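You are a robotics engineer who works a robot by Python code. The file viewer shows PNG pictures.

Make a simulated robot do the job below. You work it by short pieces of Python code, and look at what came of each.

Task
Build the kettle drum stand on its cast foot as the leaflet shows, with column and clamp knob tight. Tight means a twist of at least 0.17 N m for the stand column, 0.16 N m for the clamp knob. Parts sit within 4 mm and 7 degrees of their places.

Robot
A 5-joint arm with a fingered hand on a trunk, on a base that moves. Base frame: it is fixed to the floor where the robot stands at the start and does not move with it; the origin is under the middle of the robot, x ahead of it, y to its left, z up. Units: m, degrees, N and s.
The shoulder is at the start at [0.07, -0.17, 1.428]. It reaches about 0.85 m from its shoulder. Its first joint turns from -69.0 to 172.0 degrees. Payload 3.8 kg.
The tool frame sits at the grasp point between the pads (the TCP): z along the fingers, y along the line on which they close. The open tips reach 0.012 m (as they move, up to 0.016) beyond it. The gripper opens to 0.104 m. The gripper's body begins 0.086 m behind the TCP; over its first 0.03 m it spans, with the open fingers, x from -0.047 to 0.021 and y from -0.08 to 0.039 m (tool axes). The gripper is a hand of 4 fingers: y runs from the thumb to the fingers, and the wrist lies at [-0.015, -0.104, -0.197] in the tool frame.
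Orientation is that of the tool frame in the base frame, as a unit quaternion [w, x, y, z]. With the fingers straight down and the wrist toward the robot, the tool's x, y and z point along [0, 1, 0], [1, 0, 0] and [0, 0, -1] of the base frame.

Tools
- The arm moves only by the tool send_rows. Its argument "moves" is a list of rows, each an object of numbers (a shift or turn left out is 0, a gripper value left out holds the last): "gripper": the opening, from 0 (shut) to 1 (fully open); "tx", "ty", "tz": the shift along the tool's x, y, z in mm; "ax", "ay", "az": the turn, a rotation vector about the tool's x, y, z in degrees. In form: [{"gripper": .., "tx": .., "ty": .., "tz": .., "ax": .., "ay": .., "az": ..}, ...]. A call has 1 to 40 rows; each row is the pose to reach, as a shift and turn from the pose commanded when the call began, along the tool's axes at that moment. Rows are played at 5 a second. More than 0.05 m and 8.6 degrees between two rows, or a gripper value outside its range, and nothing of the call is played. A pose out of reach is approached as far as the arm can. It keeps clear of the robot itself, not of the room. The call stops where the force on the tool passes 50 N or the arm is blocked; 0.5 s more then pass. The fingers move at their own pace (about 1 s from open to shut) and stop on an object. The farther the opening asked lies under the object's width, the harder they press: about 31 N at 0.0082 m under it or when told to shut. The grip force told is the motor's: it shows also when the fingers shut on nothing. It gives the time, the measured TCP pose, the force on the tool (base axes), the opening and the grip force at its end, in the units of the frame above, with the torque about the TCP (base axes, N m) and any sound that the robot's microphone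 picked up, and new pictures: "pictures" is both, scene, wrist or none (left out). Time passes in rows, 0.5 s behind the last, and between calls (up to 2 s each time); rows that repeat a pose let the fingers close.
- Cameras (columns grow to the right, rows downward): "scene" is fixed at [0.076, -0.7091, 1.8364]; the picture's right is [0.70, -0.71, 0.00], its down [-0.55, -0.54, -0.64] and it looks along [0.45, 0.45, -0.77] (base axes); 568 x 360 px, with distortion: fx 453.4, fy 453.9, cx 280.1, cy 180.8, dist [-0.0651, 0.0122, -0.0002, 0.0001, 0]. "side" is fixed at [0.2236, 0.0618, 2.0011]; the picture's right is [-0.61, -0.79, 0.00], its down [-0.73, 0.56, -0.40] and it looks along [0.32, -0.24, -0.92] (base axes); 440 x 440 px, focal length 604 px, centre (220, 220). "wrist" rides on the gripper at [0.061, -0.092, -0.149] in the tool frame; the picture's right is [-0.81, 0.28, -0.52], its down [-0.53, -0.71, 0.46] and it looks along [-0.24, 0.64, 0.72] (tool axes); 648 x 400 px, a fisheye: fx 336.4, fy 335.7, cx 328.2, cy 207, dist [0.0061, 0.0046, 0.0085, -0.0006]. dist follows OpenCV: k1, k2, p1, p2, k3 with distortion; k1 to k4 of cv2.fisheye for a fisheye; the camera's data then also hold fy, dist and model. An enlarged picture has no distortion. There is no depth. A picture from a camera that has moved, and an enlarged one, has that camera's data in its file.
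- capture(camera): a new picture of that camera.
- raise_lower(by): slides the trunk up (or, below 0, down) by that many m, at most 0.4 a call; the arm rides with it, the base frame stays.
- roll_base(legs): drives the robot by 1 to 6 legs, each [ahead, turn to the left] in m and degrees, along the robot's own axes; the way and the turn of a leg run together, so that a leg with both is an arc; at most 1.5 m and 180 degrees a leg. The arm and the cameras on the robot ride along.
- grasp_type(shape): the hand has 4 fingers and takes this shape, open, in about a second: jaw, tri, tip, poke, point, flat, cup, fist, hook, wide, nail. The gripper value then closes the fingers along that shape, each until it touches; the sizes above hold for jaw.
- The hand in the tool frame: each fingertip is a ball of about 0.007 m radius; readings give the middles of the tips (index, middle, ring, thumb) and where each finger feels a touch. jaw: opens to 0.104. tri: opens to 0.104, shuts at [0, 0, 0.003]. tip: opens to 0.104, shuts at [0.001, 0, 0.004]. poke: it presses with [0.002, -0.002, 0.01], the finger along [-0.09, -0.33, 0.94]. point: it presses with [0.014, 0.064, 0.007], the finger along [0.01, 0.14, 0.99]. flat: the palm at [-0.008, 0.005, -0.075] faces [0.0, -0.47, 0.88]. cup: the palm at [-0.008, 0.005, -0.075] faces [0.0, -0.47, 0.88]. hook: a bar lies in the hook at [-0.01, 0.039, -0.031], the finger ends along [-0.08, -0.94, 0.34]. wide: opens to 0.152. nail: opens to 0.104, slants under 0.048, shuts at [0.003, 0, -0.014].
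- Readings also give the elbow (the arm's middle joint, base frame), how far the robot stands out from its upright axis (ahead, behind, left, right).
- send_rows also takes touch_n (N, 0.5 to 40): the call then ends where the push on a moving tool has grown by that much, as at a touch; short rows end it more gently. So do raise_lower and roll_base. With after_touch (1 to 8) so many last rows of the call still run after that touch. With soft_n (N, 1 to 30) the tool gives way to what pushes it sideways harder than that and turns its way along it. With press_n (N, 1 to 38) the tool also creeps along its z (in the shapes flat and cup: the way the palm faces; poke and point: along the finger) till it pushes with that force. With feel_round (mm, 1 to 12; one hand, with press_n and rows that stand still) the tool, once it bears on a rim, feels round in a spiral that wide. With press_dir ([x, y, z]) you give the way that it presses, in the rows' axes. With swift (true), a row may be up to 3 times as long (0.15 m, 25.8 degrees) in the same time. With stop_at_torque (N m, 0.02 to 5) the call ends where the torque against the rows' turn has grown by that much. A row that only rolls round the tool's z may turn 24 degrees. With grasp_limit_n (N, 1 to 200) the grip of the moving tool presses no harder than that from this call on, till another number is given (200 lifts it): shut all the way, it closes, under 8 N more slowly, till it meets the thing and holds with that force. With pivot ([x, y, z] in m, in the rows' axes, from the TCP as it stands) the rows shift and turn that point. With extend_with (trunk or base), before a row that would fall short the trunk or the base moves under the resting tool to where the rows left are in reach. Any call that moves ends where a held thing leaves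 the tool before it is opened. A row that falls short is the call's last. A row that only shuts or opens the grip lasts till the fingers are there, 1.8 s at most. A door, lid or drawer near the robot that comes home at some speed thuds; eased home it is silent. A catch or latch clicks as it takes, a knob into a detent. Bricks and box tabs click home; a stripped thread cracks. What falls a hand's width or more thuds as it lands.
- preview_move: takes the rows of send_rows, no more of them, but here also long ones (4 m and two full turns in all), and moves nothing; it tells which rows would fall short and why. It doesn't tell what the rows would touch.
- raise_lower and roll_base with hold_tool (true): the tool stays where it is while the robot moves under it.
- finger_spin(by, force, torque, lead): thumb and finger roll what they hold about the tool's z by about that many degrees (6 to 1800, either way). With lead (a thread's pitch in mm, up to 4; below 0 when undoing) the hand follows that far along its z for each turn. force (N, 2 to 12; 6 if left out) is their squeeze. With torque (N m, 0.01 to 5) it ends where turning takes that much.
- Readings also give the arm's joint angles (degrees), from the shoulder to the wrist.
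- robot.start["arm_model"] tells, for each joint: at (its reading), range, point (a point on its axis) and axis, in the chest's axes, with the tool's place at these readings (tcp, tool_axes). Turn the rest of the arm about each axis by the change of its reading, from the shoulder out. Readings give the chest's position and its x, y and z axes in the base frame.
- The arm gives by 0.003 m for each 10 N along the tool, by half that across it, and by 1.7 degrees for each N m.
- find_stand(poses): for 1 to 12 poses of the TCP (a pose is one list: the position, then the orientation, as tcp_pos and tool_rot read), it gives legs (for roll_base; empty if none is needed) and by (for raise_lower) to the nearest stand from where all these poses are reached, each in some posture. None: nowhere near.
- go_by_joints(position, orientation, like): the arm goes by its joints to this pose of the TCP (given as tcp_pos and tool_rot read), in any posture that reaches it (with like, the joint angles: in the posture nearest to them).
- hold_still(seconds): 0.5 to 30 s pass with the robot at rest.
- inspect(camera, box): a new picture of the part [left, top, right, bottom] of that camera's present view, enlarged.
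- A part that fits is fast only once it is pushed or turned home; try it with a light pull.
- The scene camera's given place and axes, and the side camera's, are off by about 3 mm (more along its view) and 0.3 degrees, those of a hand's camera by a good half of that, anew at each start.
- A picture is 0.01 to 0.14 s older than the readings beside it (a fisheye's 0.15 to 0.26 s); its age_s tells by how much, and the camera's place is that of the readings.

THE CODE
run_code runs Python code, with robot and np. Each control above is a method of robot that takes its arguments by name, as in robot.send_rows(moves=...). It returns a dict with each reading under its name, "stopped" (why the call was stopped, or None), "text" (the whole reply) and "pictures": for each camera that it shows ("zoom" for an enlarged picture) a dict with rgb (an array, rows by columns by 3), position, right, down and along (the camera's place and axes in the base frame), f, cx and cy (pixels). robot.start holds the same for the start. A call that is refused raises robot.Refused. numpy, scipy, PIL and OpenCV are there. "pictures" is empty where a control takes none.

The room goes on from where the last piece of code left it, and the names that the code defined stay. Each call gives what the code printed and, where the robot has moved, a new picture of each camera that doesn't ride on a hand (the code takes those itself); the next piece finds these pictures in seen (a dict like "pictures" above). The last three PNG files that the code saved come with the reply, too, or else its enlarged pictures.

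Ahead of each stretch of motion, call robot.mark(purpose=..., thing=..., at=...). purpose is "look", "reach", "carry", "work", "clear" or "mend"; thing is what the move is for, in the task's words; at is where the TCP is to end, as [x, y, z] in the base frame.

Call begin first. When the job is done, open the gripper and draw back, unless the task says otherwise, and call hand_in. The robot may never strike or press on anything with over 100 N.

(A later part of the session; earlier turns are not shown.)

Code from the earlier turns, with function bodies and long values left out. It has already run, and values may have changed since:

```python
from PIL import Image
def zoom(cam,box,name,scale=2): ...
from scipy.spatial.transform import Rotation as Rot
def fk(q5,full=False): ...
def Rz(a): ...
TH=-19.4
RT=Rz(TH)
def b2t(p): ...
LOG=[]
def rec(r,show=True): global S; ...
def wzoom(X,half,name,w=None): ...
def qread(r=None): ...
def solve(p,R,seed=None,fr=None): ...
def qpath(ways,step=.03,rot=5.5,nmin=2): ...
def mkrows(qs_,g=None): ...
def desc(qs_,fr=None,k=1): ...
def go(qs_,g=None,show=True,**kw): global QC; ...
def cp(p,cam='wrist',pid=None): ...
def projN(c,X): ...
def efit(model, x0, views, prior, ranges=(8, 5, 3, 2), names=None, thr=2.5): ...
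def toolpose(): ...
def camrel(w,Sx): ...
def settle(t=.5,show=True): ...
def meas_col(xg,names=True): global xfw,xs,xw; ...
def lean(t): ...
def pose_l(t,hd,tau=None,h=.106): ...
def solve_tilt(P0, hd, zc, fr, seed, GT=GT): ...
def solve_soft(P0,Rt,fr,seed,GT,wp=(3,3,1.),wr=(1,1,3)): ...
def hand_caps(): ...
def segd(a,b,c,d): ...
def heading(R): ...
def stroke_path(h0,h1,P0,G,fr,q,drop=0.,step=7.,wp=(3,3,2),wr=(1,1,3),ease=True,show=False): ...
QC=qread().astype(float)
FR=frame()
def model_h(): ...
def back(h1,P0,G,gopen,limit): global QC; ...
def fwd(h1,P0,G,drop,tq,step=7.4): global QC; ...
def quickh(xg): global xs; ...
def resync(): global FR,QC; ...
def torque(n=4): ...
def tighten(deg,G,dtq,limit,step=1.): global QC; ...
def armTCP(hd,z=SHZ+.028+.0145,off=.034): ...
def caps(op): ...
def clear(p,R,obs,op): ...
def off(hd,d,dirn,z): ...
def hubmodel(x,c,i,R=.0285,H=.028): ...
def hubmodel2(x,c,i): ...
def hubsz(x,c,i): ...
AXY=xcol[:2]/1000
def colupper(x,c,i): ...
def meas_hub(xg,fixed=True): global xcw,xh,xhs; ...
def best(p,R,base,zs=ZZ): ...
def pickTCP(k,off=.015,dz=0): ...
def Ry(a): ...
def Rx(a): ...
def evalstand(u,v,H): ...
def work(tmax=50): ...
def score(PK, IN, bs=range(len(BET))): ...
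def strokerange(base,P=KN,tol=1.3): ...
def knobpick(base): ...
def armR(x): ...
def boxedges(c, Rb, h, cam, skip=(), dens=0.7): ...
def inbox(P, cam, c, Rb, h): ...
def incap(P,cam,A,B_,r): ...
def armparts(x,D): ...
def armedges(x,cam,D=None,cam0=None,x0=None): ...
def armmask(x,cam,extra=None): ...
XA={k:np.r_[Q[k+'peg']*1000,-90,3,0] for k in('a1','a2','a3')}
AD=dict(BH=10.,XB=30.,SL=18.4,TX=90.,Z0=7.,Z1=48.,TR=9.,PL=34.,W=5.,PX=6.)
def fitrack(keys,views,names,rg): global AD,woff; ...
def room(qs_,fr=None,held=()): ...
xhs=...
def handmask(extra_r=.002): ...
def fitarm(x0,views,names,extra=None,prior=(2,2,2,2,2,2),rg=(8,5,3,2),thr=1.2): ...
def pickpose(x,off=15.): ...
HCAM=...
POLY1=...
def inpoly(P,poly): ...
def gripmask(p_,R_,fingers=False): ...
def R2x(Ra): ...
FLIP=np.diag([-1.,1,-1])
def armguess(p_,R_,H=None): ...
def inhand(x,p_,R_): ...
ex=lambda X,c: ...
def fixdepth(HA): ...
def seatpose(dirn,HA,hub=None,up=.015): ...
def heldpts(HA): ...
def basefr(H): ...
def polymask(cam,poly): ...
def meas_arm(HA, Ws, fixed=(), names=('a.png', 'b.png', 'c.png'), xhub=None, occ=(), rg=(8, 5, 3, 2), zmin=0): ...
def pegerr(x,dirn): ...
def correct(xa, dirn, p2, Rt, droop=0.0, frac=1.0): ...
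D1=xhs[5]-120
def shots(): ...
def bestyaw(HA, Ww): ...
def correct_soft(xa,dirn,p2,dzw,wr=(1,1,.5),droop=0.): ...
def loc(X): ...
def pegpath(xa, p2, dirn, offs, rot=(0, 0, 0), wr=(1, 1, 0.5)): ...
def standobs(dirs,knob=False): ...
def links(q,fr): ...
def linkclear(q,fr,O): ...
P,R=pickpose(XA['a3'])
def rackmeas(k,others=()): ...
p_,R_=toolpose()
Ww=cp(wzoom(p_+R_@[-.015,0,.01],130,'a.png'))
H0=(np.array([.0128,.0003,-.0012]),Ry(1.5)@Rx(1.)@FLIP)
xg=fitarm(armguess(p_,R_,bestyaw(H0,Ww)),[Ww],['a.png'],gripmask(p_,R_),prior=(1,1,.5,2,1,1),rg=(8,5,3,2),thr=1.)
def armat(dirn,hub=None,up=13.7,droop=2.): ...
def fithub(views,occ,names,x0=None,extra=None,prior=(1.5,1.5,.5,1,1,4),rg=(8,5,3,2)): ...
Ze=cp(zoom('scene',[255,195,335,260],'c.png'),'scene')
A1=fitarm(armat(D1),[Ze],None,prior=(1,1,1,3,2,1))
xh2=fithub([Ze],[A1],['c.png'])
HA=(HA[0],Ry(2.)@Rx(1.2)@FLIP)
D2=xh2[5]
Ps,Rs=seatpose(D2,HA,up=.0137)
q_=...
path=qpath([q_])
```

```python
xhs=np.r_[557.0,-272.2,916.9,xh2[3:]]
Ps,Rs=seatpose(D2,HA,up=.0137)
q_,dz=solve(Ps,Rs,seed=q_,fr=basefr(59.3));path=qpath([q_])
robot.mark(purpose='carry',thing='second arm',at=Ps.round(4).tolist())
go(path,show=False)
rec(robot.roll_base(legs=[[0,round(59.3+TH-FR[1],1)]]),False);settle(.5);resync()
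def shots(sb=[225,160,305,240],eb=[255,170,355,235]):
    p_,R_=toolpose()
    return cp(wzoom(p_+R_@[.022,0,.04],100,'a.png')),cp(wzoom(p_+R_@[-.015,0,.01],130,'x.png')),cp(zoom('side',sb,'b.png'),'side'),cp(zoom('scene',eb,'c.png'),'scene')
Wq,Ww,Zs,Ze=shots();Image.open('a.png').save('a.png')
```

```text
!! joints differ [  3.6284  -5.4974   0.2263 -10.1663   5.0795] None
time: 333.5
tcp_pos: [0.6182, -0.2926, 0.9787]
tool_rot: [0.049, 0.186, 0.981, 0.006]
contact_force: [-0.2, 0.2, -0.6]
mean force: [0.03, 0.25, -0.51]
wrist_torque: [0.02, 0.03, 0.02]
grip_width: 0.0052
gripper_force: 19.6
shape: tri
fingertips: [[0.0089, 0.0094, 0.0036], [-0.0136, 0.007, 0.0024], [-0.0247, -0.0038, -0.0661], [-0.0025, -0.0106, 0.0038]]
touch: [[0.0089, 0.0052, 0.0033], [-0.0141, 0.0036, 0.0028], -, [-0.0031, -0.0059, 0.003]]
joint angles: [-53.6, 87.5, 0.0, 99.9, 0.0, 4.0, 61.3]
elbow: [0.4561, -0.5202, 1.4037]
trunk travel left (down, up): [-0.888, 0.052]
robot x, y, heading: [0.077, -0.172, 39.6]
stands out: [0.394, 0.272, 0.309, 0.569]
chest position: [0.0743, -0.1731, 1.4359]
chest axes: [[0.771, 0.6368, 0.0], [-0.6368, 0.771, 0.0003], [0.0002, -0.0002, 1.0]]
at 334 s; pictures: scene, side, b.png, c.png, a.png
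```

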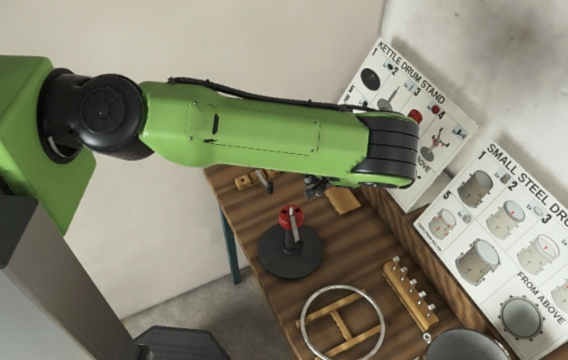

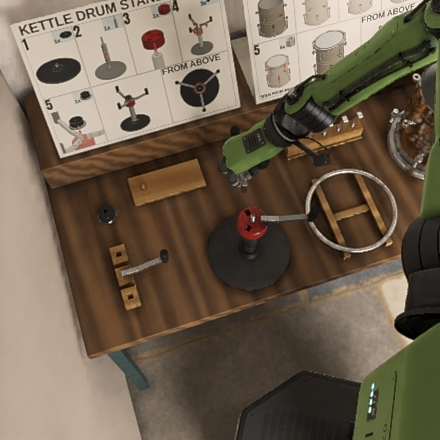

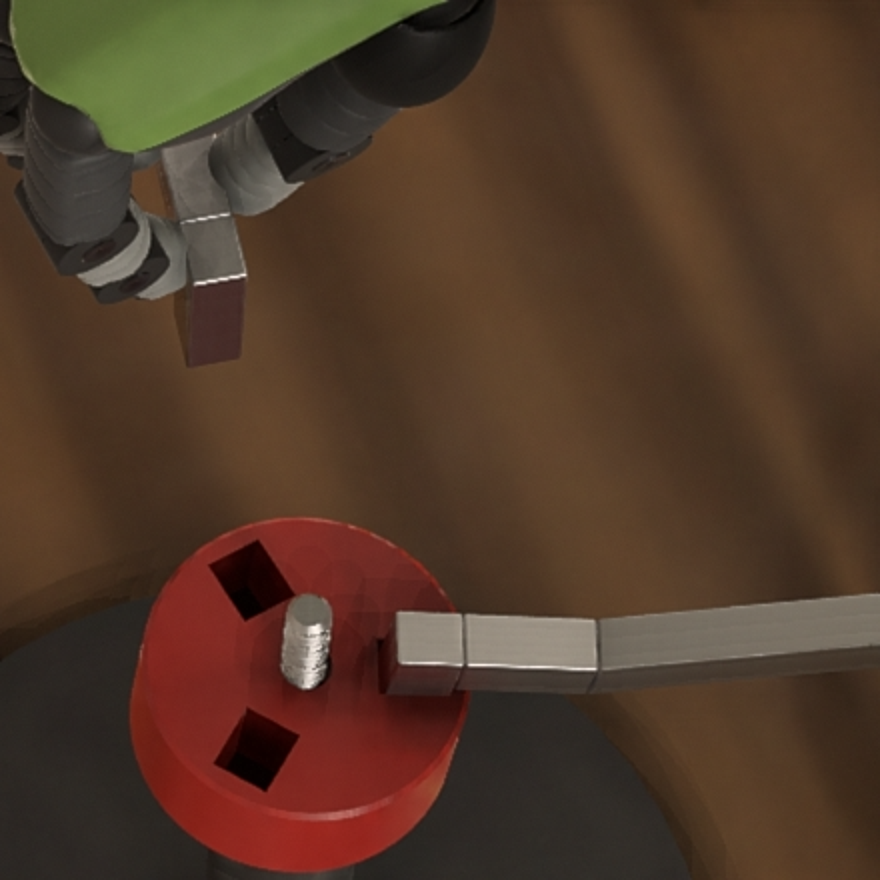

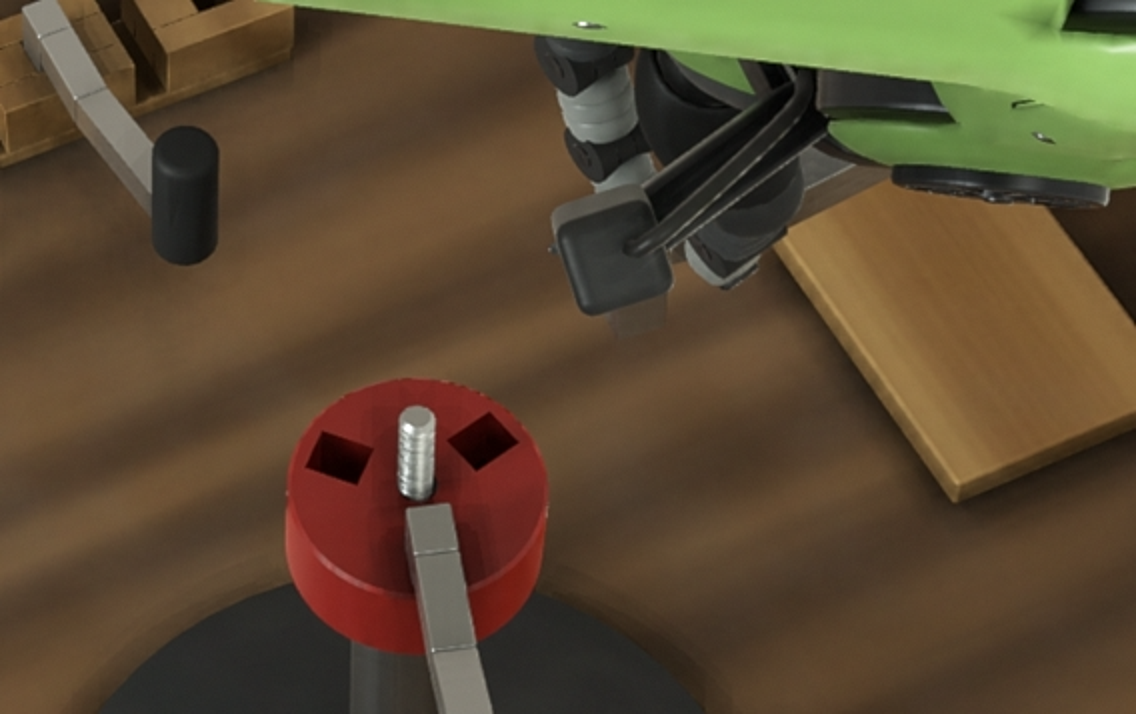

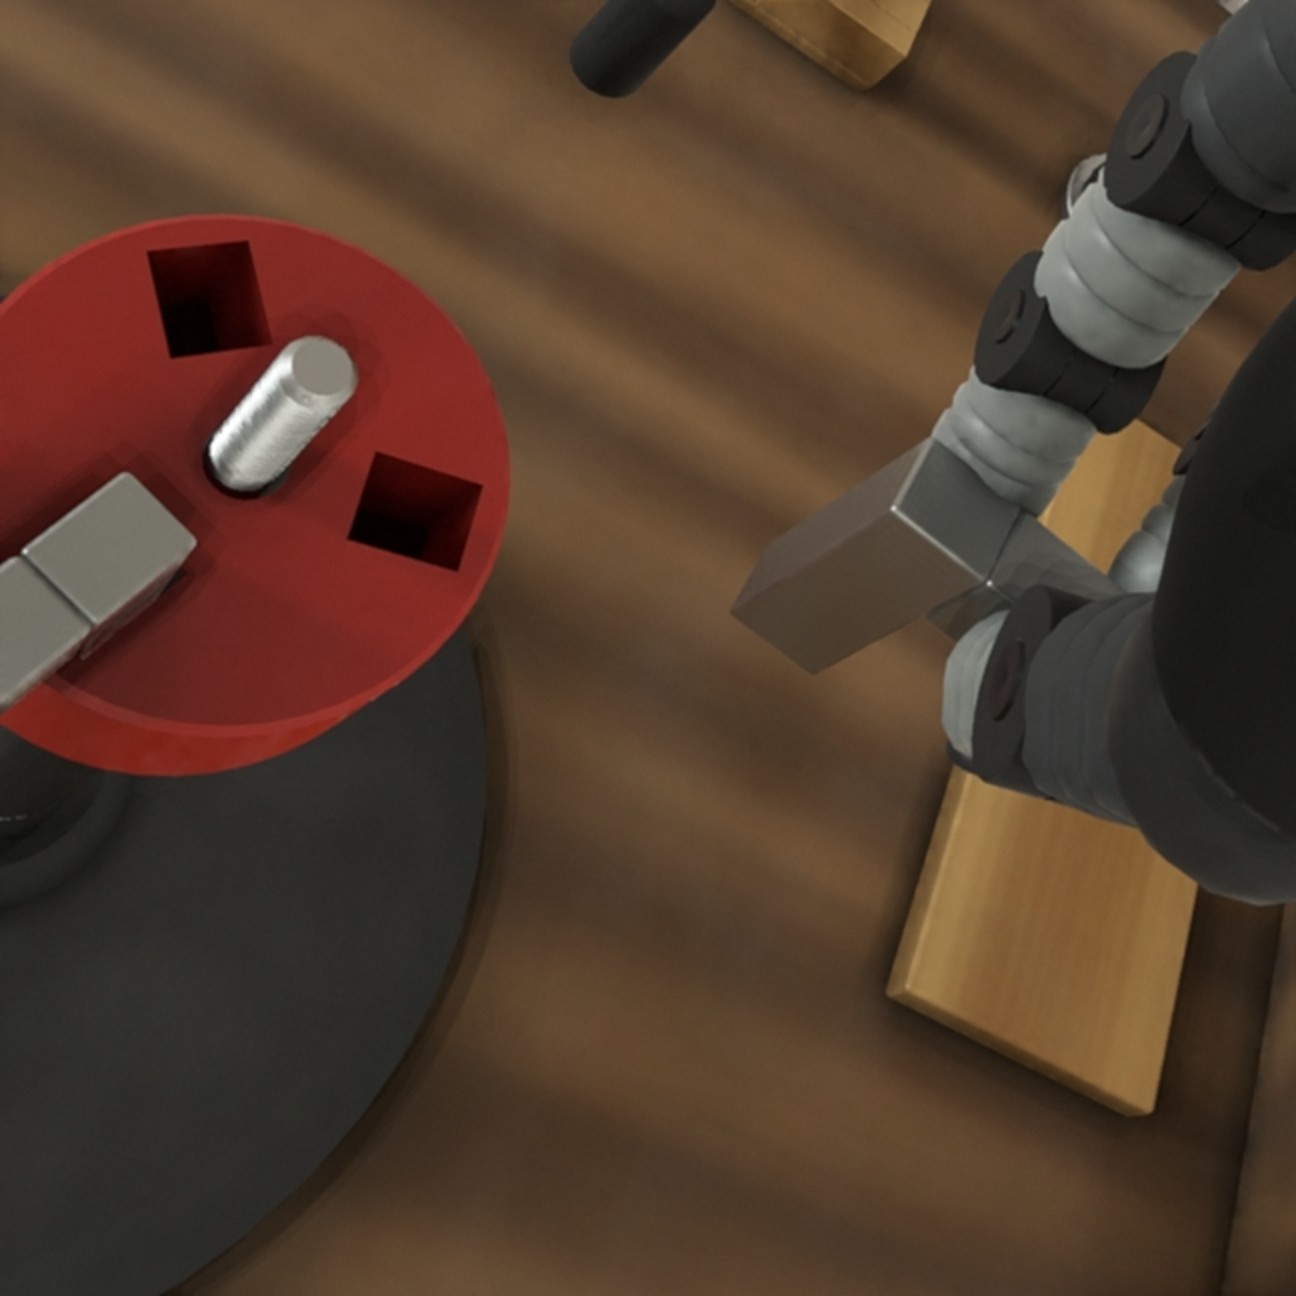

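```python
for r in LOG[-3:-1]: print(r['text'],'\n')
Image.open('x.png').save('x.png')
```

```text
time: 330.7
tcp_pos: [0.5972, 0.0218, 0.9804]
tool_rot: [0.042, -0.1, 0.994, 0.018]
contact_force: [-1.0, -0.3, -1.0]
wrist_torque: [0.04, 0.05, -0.02]
grip_width: 0.004
gripper_force: 19.9
shape: tri
fingertips: [[0.0092, 0.0086, 0.004], [-0.0112, 0.0083, 0.0048], [-0.0247, -0.0038, -0.0661], [-0.0009, -0.0111, 0.0028]]
touch: [[0.0087, 0.0042, 0.0034], [-0.0116, 0.0038, 0.0034], -, [-0.0009, -0.0049, 0.0031]]
joint angles: [-53.9, 88.1, 0.0, 99.8, 0.0, 4.1, 61.8]
elbow: [0.5819, -0.2526, 1.4033]
out of reach, approached as far as the arm can: row 28 (row 28: the arm can't take that pose from this posture; short by 0.007 m and 4.0 degrees)
joints allow a turn about the tool's z of: [0.0, 0.0]
trunk travel left (down, up): [-0.887, 0.053]
robot x, y, heading: [0.0734, -0.1742, 72.6]
stands out: [0.393, 0.272, 0.309, 0.569]
chest position: [0.0745, -0.1729, 1.4359]
chest axes: [[0.3024, 0.9532, -0.0001], [-0.9532, 0.3024, 0.0004], [0.0004, 0.0, 1.0]] 

time: 333.0
tcp_pos: [0.618, -0.2928, 0.9787]
tool_rot: [0.049, 0.186, 0.981, 0.006]
contact_force: [0.1, -0.2, -0.7]
wrist_torque: [0.02, 0.05, 0.0]
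grip_width: 0.0051
gripper_force: 20.2
shape: tri
fingertips: [[0.0082, 0.0091, 0.0035], [-0.0136, 0.007, 0.0024], [-0.0247, -0.0038, -0.0661], [-0.0025, -0.0106, 0.0038]]
touch: [[0.0092, 0.0053, 0.0044], [-0.0137, 0.0033, 0.0027], -, [-0.0027, -0.0059, 0.003]]
joint angles: [-53.6, 87.4, 0.0, 99.9, 0.0, 4.0, 61.3]
elbow: [0.4557, -0.5155, 1.4051]
trunk travel left (down, up): [-0.888, 0.052]
robot x, y, heading: [0.077, -0.172, 39.5]
stands out: [0.394, 0.272, 0.309, 0.569]
chest position: [0.0742, -0.1733, 1.4359]
chest axes: [[0.7713, 0.6364, 0.0001], [-0.6364, 0.7713, 0.0004], [0.0002, -0.0004, 1.0]]
at 334 s; pictures: x.png
```

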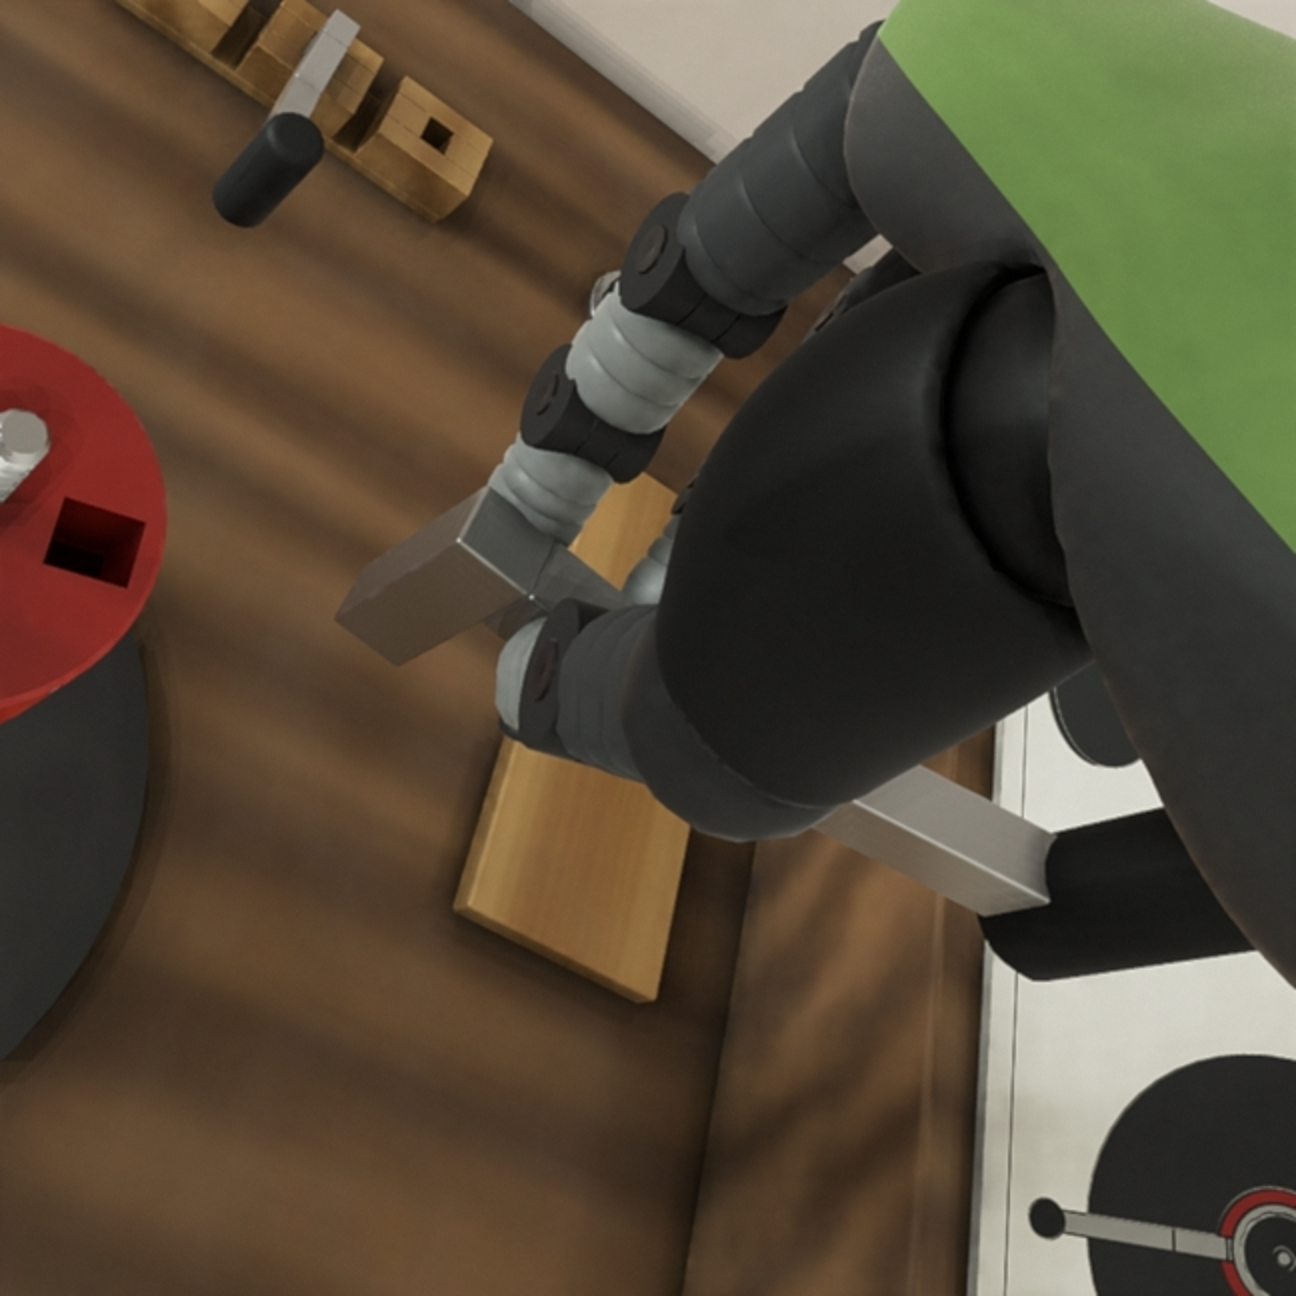

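```python
xhs=fithub([Zs,Ze],[A1],None,prior=(1.5,1.5,1,1.5,1.5,3))
A1=fitarm(armat(xhs[5]-120),[Zs,Ze],None,prior=(1,1,1,3,3,2))
ps=[(175,225),(240,205),(255,280),(250,370),(180,375)];pe=[(603,318),(672,300),(672,345),(605,345)]
Hg=(np.array([.0115,.001,-.0008]),Rz(6)@Ry(2.)@Rx(1.2)@FLIP)
xa,HA2,p2,R_,xw=meas_arm(bestyaw(Hg,Ww),[Wq,Ww],[(Zs,ps),(Ze,pe)],names=('a.png','x.png','b.png','c.png'),occ=[A1]);D2=xhs[5];pegerr(xa,D2)
Image.open('a.png').save('a.png')
```

```text
fit [ 556.29 -272.54  917.72   -1.46   -3.25   12.47] sd [0.04 0.03 0.07 0.16 0.15 0.12] inliers 222 of 225
fit [ 543.55 -288.81  929.8  -109.62    1.47    4.64] sd [0.05 0.04 0.11 0.08 0.16 0.13] inliers 236 of 310
yaw start 0.34999999999999254
fit [ 557.03 -271.39  917.81   -1.54   -2.81   12.53] sd [0.04 0.06 0.12 0.14 0.11 0.09] inliers 134 of 140
wrist offset [-0.7409 -1.1475 -0.0914] socket heading 12.52837387405963
fit [ 608.   -288.74  980.67   -7.57   -0.21   -0.57] sd [0.03 0.03 0.05 0.04 0.06 0.07] inliers 266 of 349
fit [ 608.   -288.75  980.7    -7.55   -0.17   -0.59] sd [0.03 0.03 0.05 0.04 0.06 0.07] inliers 269 of 351
in hand [10.7048  0.9307 -1.069 ] [2.6788 5.2203 5.5134]
peg end - socket (radial, tangential, up) mm [ 34.1628 -10.2086  29.977 ] yaw -20.02 droop -0.17 roll -0.59
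at 334 s; pictures: b.png, c.png, a.png
```

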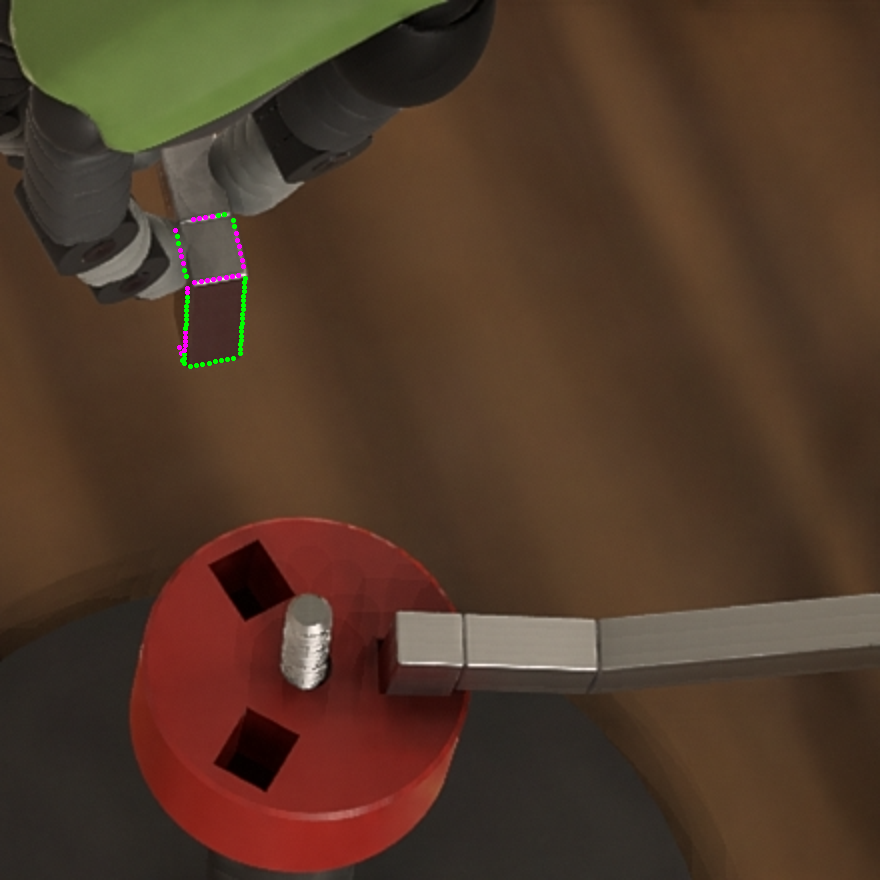

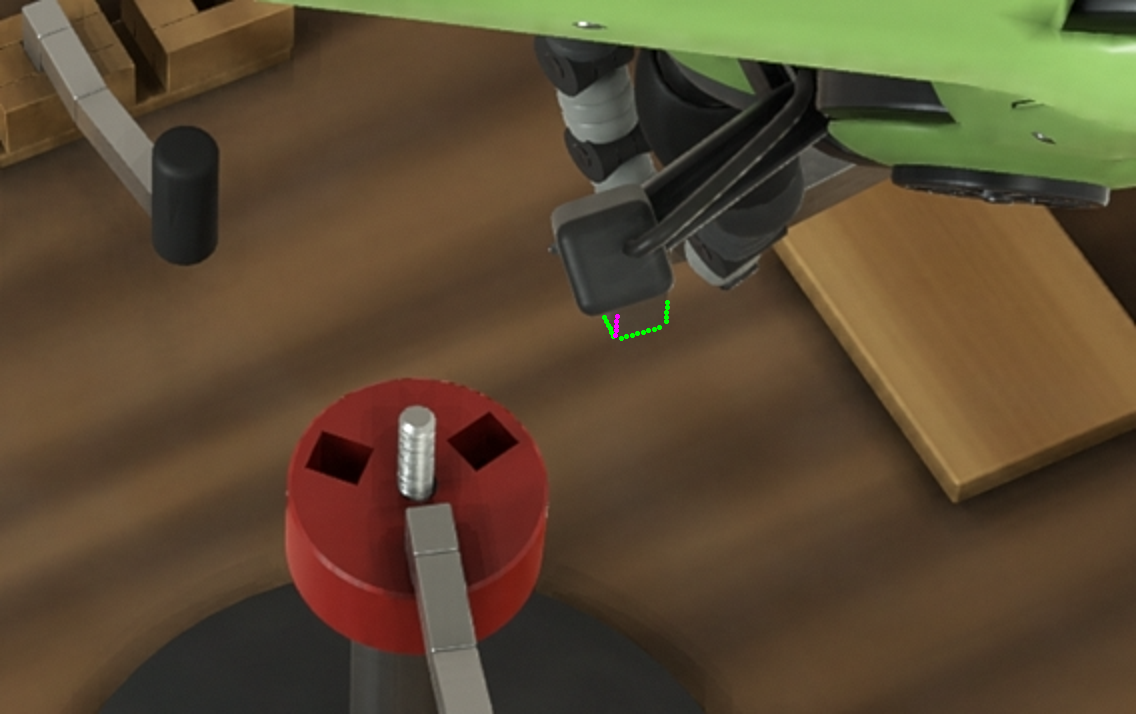

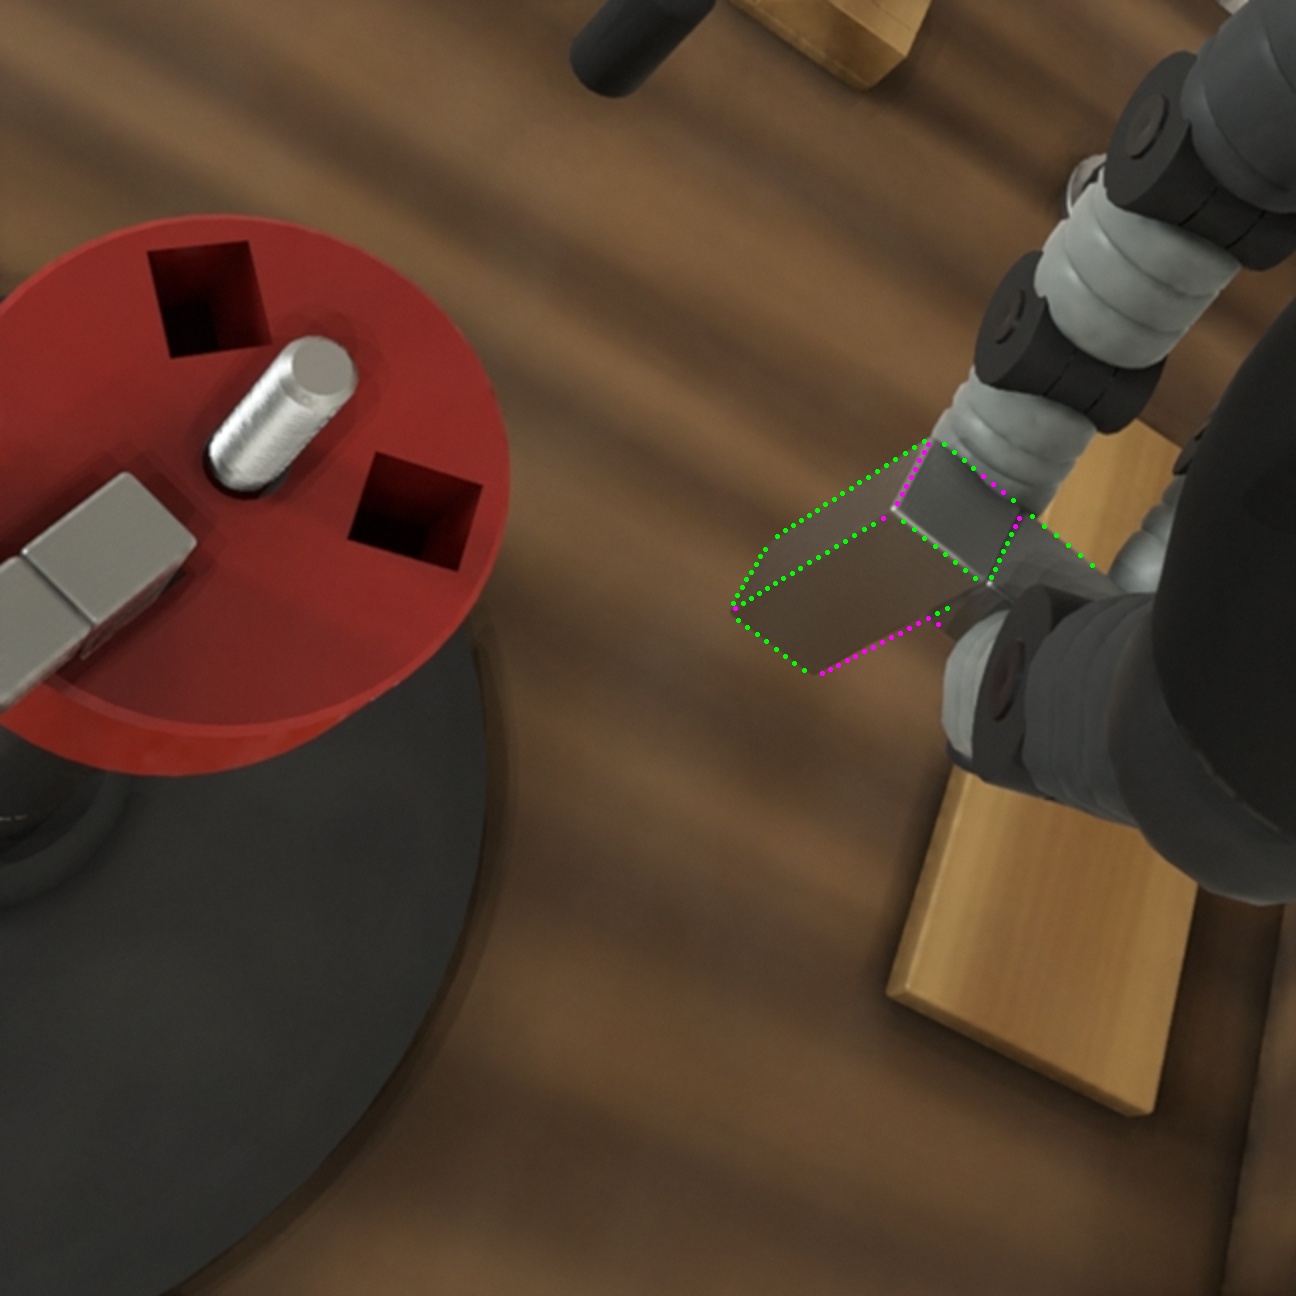

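```python
q_,dh,gap=correct(xa,D2,p2,R_);print(QC,q_,dh,gap)
path=qpath([q_],rot=3.5,step=.015);desc(path);rows=mkrows(path);print(robot.preview_move(moves=rows)['text'][:600])
def Jsv(q):
    p,R=fk(q);J=[]
    for i in range(5):
        d=np.zeros(5);d[i]=.01;p1,R1=fk(q+d);J.append(np.r_[(p1-p)/np.radians(.01),Rot.from_matrix(R1@R.T).as_rotvec()/np.radians(.01)*.3])
    J=np.array(J).T;U,s,V=np.linalg.svd(J);return s[-1].round(3),U[:,-1].round(2)
for q in [QC]+path[1::2]: print(q.round(),*Jsv(q))
print(robot.start['arm_model'] if len(str(robot.start['arm_model']))<2500 else '')
```

```text
[-53.6  87.5  99.9   4.   61.3] [-57.0909  92.9015 100.123   15.5558  49.8125] 0.0074464273994043146 0.02997700163600736
[-54  88 100   5  60] tbl [ 0.1772 -0.383   0.9792] tilt 5.7 hd 90
[-54  89 100   6  59] tbl [ 0.1731 -0.3821  0.98  ] tilt 5.7 hd 92
[-55  89 100   8  57] tbl [ 0.1681 -0.3811  0.981 ] tilt 5.7 hd 95
[-55  90 100  10  56] tbl [ 0.1626 -0.3801  0.9821] tilt 5.7 hd 98
[-56  91 100  12  54] tbl [ 0.1569 -0.3792  0.9833] tilt 5.7 hd 101
[-56  92 100  13  52] tbl [ 0.1516 -0.3785  0.9845] tilt 5.7 hd 104
[-57  92 100  15  51] tbl [ 0.1471 -0.378   0.9854] tilt 5.8 hd 106
[-57  93 100  16  50] tbl [ 0.1441 -0.3777  0.9861] tilt 5.8 hd 108
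every row is in reach
fingertips at the last pose, as now bent (base frame): [[0.578, -0.267, 0.983], [0.601, -0.269, 0.986], [0.605, -0.283, 1.055], [0.588, -0.287, 0.984]]
[-54.  88. 100.   4.  61.] 0.126 [-0.58 -0.07  0.79 -0.09 -0.15 -0.08]
[-54.  89. 100.   6.  59.] 0.126 [ 0.57  0.07 -0.8   0.11  0.14  0.09]
[-55.  90. 100.  10.  56.] 0.127 [ 0.56  0.07 -0.8   0.14  0.12  0.1 ]
[-56.  92. 100.  13.  52.] 0.128 [ 0.54  0.07 -0.8   0.17  0.11  0.11]
[-57.  93. 100.  16.  50.] 0.129 [ 0.54  0.07 -0.8   0.19  0.1   0.12]
{'at': [-52.99, 70.87, 0.0, 130.65, 0.0, -40.65, 70.88], 'range': [[-66.0, 170.0], [-23.0, 147.0], [0.0, 0.0], [2.0, 144.0], [0.0, 0.0], [-115.0, 115.0], [-172.0, 172.0]], 'point': [[0.07, -0.1001, 0.0001], [0.07, -0.1692, 0.0001], [0.0433, -0.2655, -0.02], [-0.001, -0.49, -0.0904], [0.0616, -0.4555, -0.1536], [0.1825, -0.3368, -0.2457], [0.2156, -0.3368, -0.2896]], 'axis': [[0.0, -1.0, 0.0003], [-0.6019, 0.0002, 0.7986], [0.0, 0.0, 0.0], [0.7545, -0.3275, 0.5688], [0.0, 0.0, 0.0], [0.7545, -0.3275, 0.5688], [0.6019, -0.0001, -0.7985]], 'slides': [False, False, False, False, False, False, False], 'tcp': [0.287, -0.3219, -0.4429], 'tool_axes': [[0.0, 1.0, -0.0002], [1.0, 0.0, 0.0002], [0.0002, -0.0002, -1.0]]}
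at 334 s; pictures: scene, side
```

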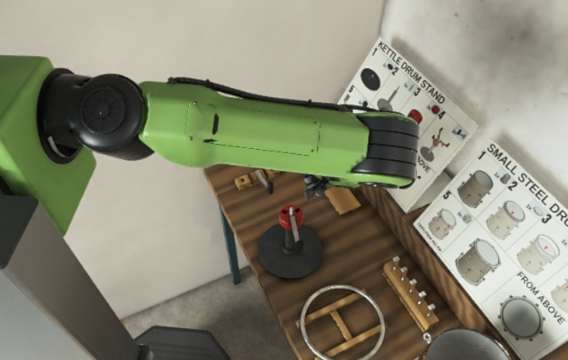

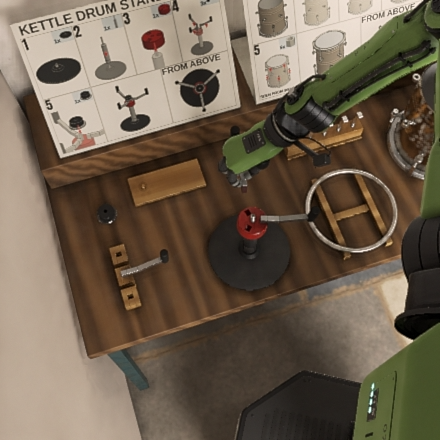

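```python
go(path,show=False);print([l for l in S['text'].split('\n') if 'reach' in l],qread()-QC)
assert 'out of reach' not in S['text']
rec(robot.raise_lower(by=round(-(gap+dh-.005),4)),False);settle(.5);resync()
Wq,Ww,Zs,Ze=shots([222,180,292,250],[260,180,350,237]);Image.open('a.png').save('a.png')
```

```text
[] [-0.1091 -0.0015 -0.223   0.2442  0.0875]
time: 337.1
tcp_pos: [0.5859, -0.2757, 0.9552]
tool_rot: [0.045, 0.013, 0.999, 0.021]
contact_force: [0.4, 0.0, -1.1]
mean force: [0.16, -0.4, -0.32]
wrist_torque: [0.01, 0.03, -0.01]
grip_width: 0.0051
gripper_force: 19.7
shape: tri
fingertips: [[0.0083, 0.008, 0.0028], [-0.0128, 0.0048, 0.0026], [-0.0247, -0.0038, -0.0661], [-0.0003, -0.0119, 0.0024]]
touch: [[0.0078, 0.0037, 0.0028], [-0.0117, 0.0009, 0.0029], -, [-0.0008, -0.0085, 0.003]]
joint angles: [-57.2, 92.9, 0.0, 100.0, 0.0, 15.7, 49.9]
elbow: [0.4758, -0.5008, 1.3886]
trunk travel left (down, up): [-0.856, 0.084]
robot x, y, heading: [0.077, -0.172, 39.5]
stands out: [0.377, 0.272, 0.309, 0.569]
chest position: [0.0742, -0.1745, 1.4025]
chest axes: [[0.7711, 0.6367, 0.0], [-0.6367, 0.7711, 0.0002], [0.0001, -0.0002, 1.0]]
at 337 s; pictures: scene, side, b.png, c.png, a.png
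```

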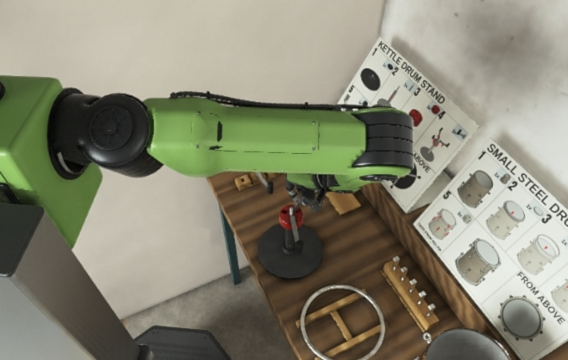

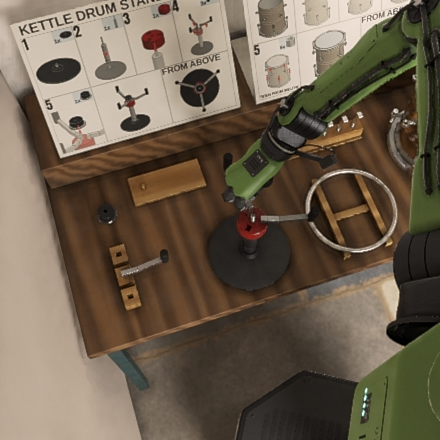

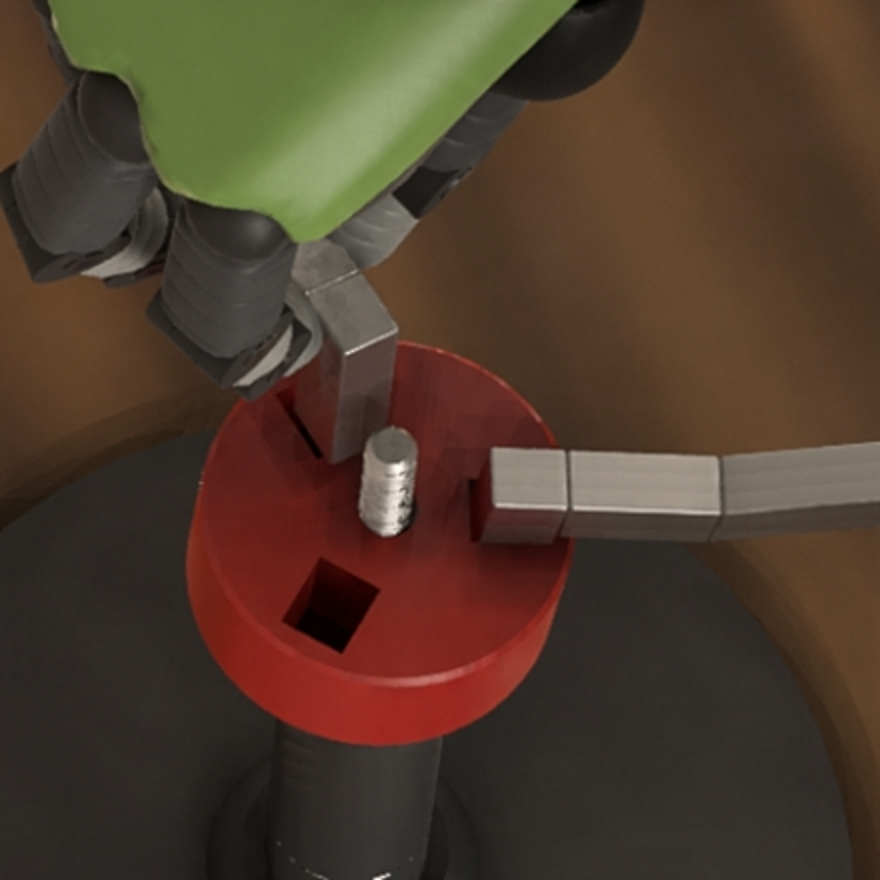

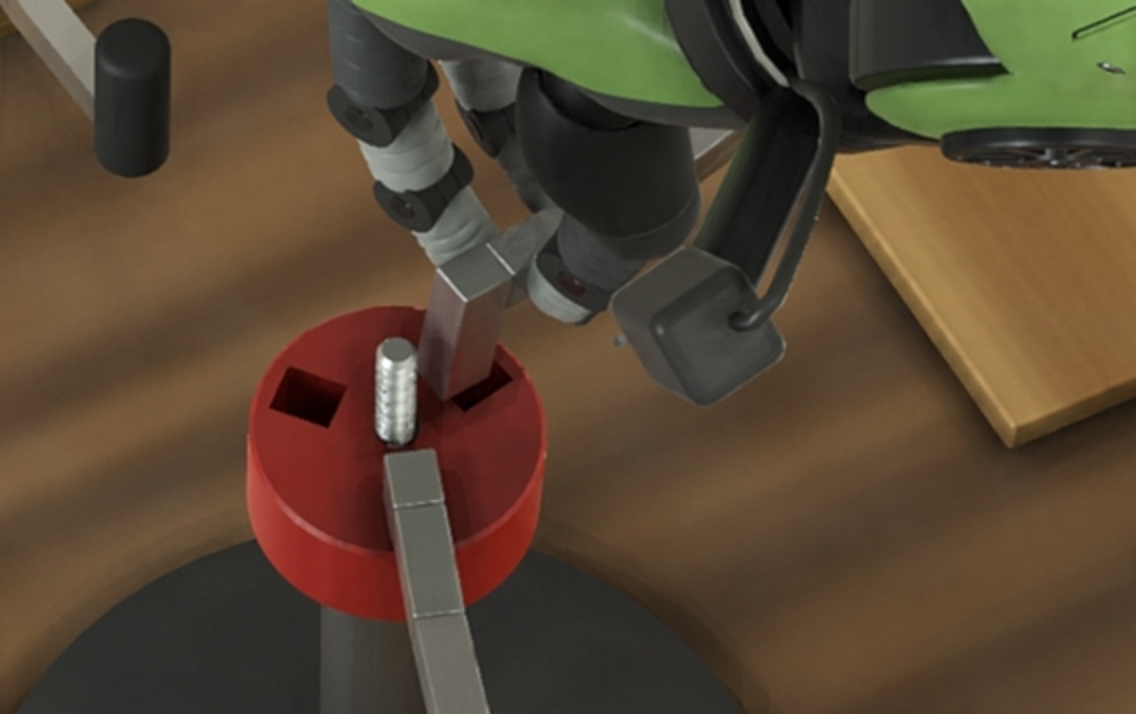

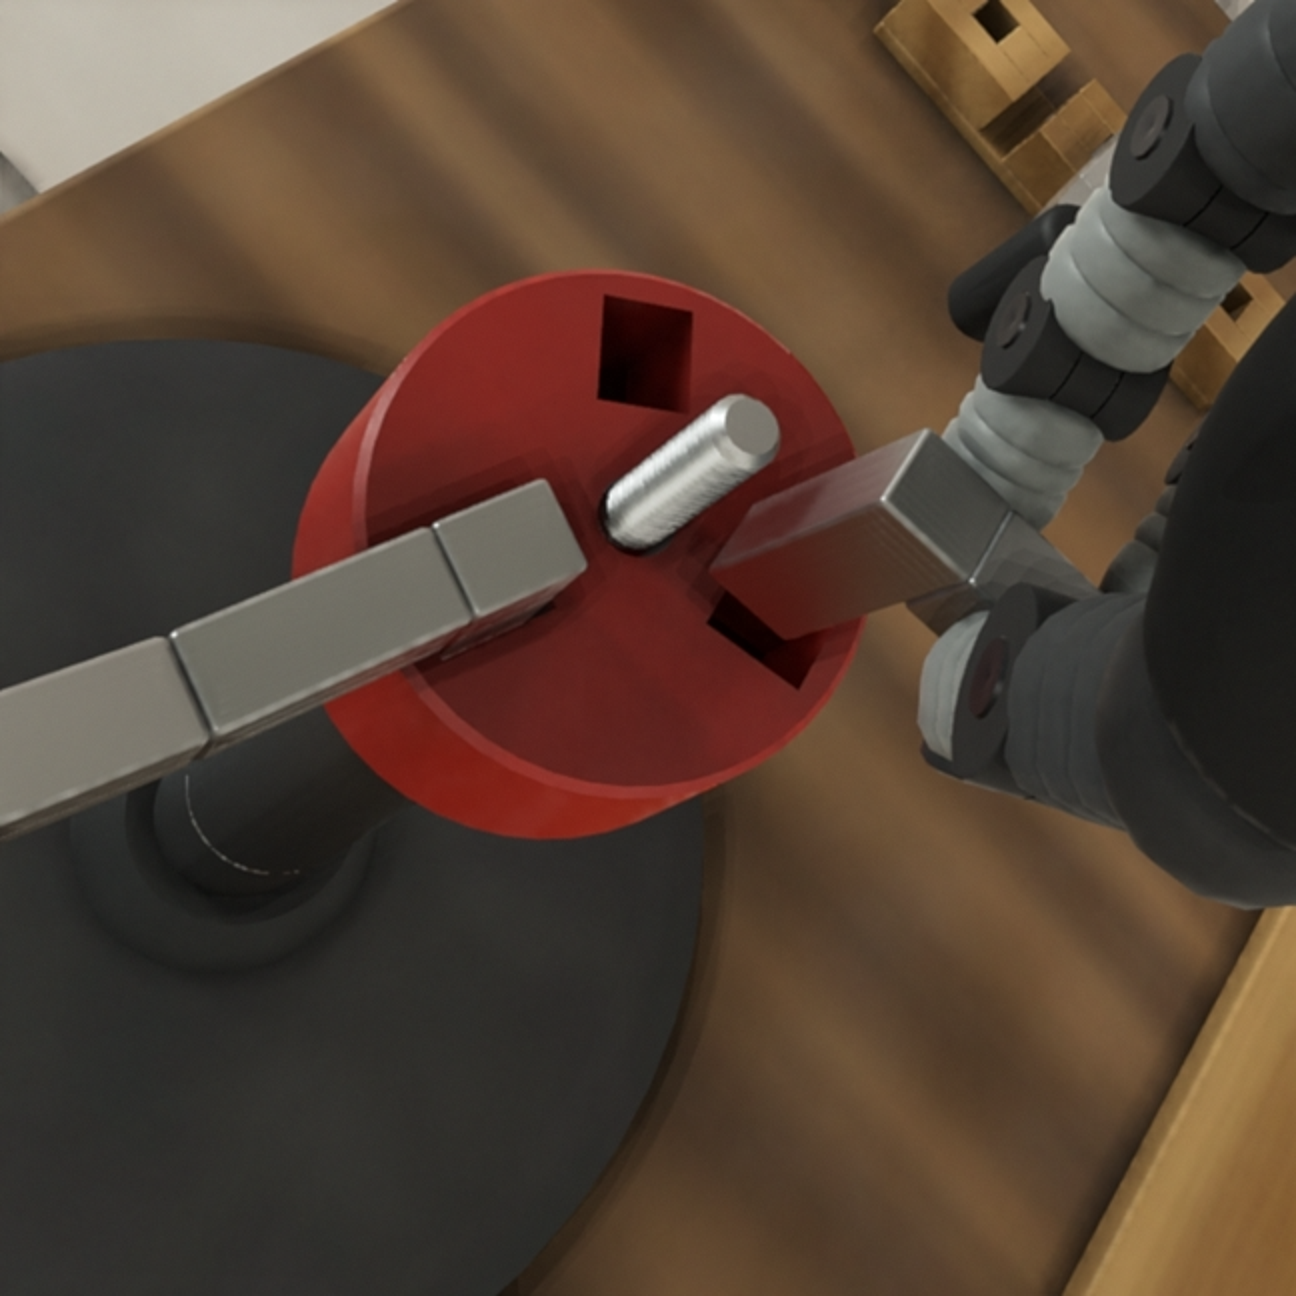

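```python
ps=[(312,285),(345,255),(405,320),(400,425),(362,440),(335,470),(300,410),(300,375),(330,330)];pe=[(432,268),(490,235),(545,205),(560,225),(525,300),(505,365),(445,410),(412,370)]
Hg=(HA2[0]+[.001,-.001,0],Rz(3)@Ry(3.)@Rx(-3)@HA2[1])
xa,HA2,p2,R_,xw=meas_arm(bestyaw(Hg,Ww),[Wq,Ww],[(Zs,ps),(Ze,pe)],names=('a.png','x.png','b.png','c.png'),occ=[A1],rg=(14,10,6,4,3,2));pegerr(xa,D2)
Image.open('x.png').save('x.png')
```

```text
yaw start -0.35000000000000675
fit [ 557.07 -272.22  916.41   -1.61   -2.9    12.31] sd [0.03 0.05 0.08 0.11 0.12 0.12] inliers 150 of 155
wrist offset [-0.7718 -0.3198  1.3131] socket heading 12.30949938269929
fit [ 573.44 -276.42  956.78   10.68    5.71    3.97] sd [0.02 0.03 0.04 0.04 0.05 0.06] inliers 341 of 418
fit [ 573.44 -276.43  956.78   10.68    5.69    4.  ] sd [0.02 0.03 0.04 0.04 0.05 0.06] inliers 349 of 426
in hand [12.2246 -0.151  -2.5931] [-1.5235 10.3166  7.6683]
peg end - socket (radial, tangential, up) mm [-4.8026  0.6101  6.3   ] yaw -1.79 droop 5.69 roll 4.00
at 337 s; pictures: b.png, c.png, x.png
```

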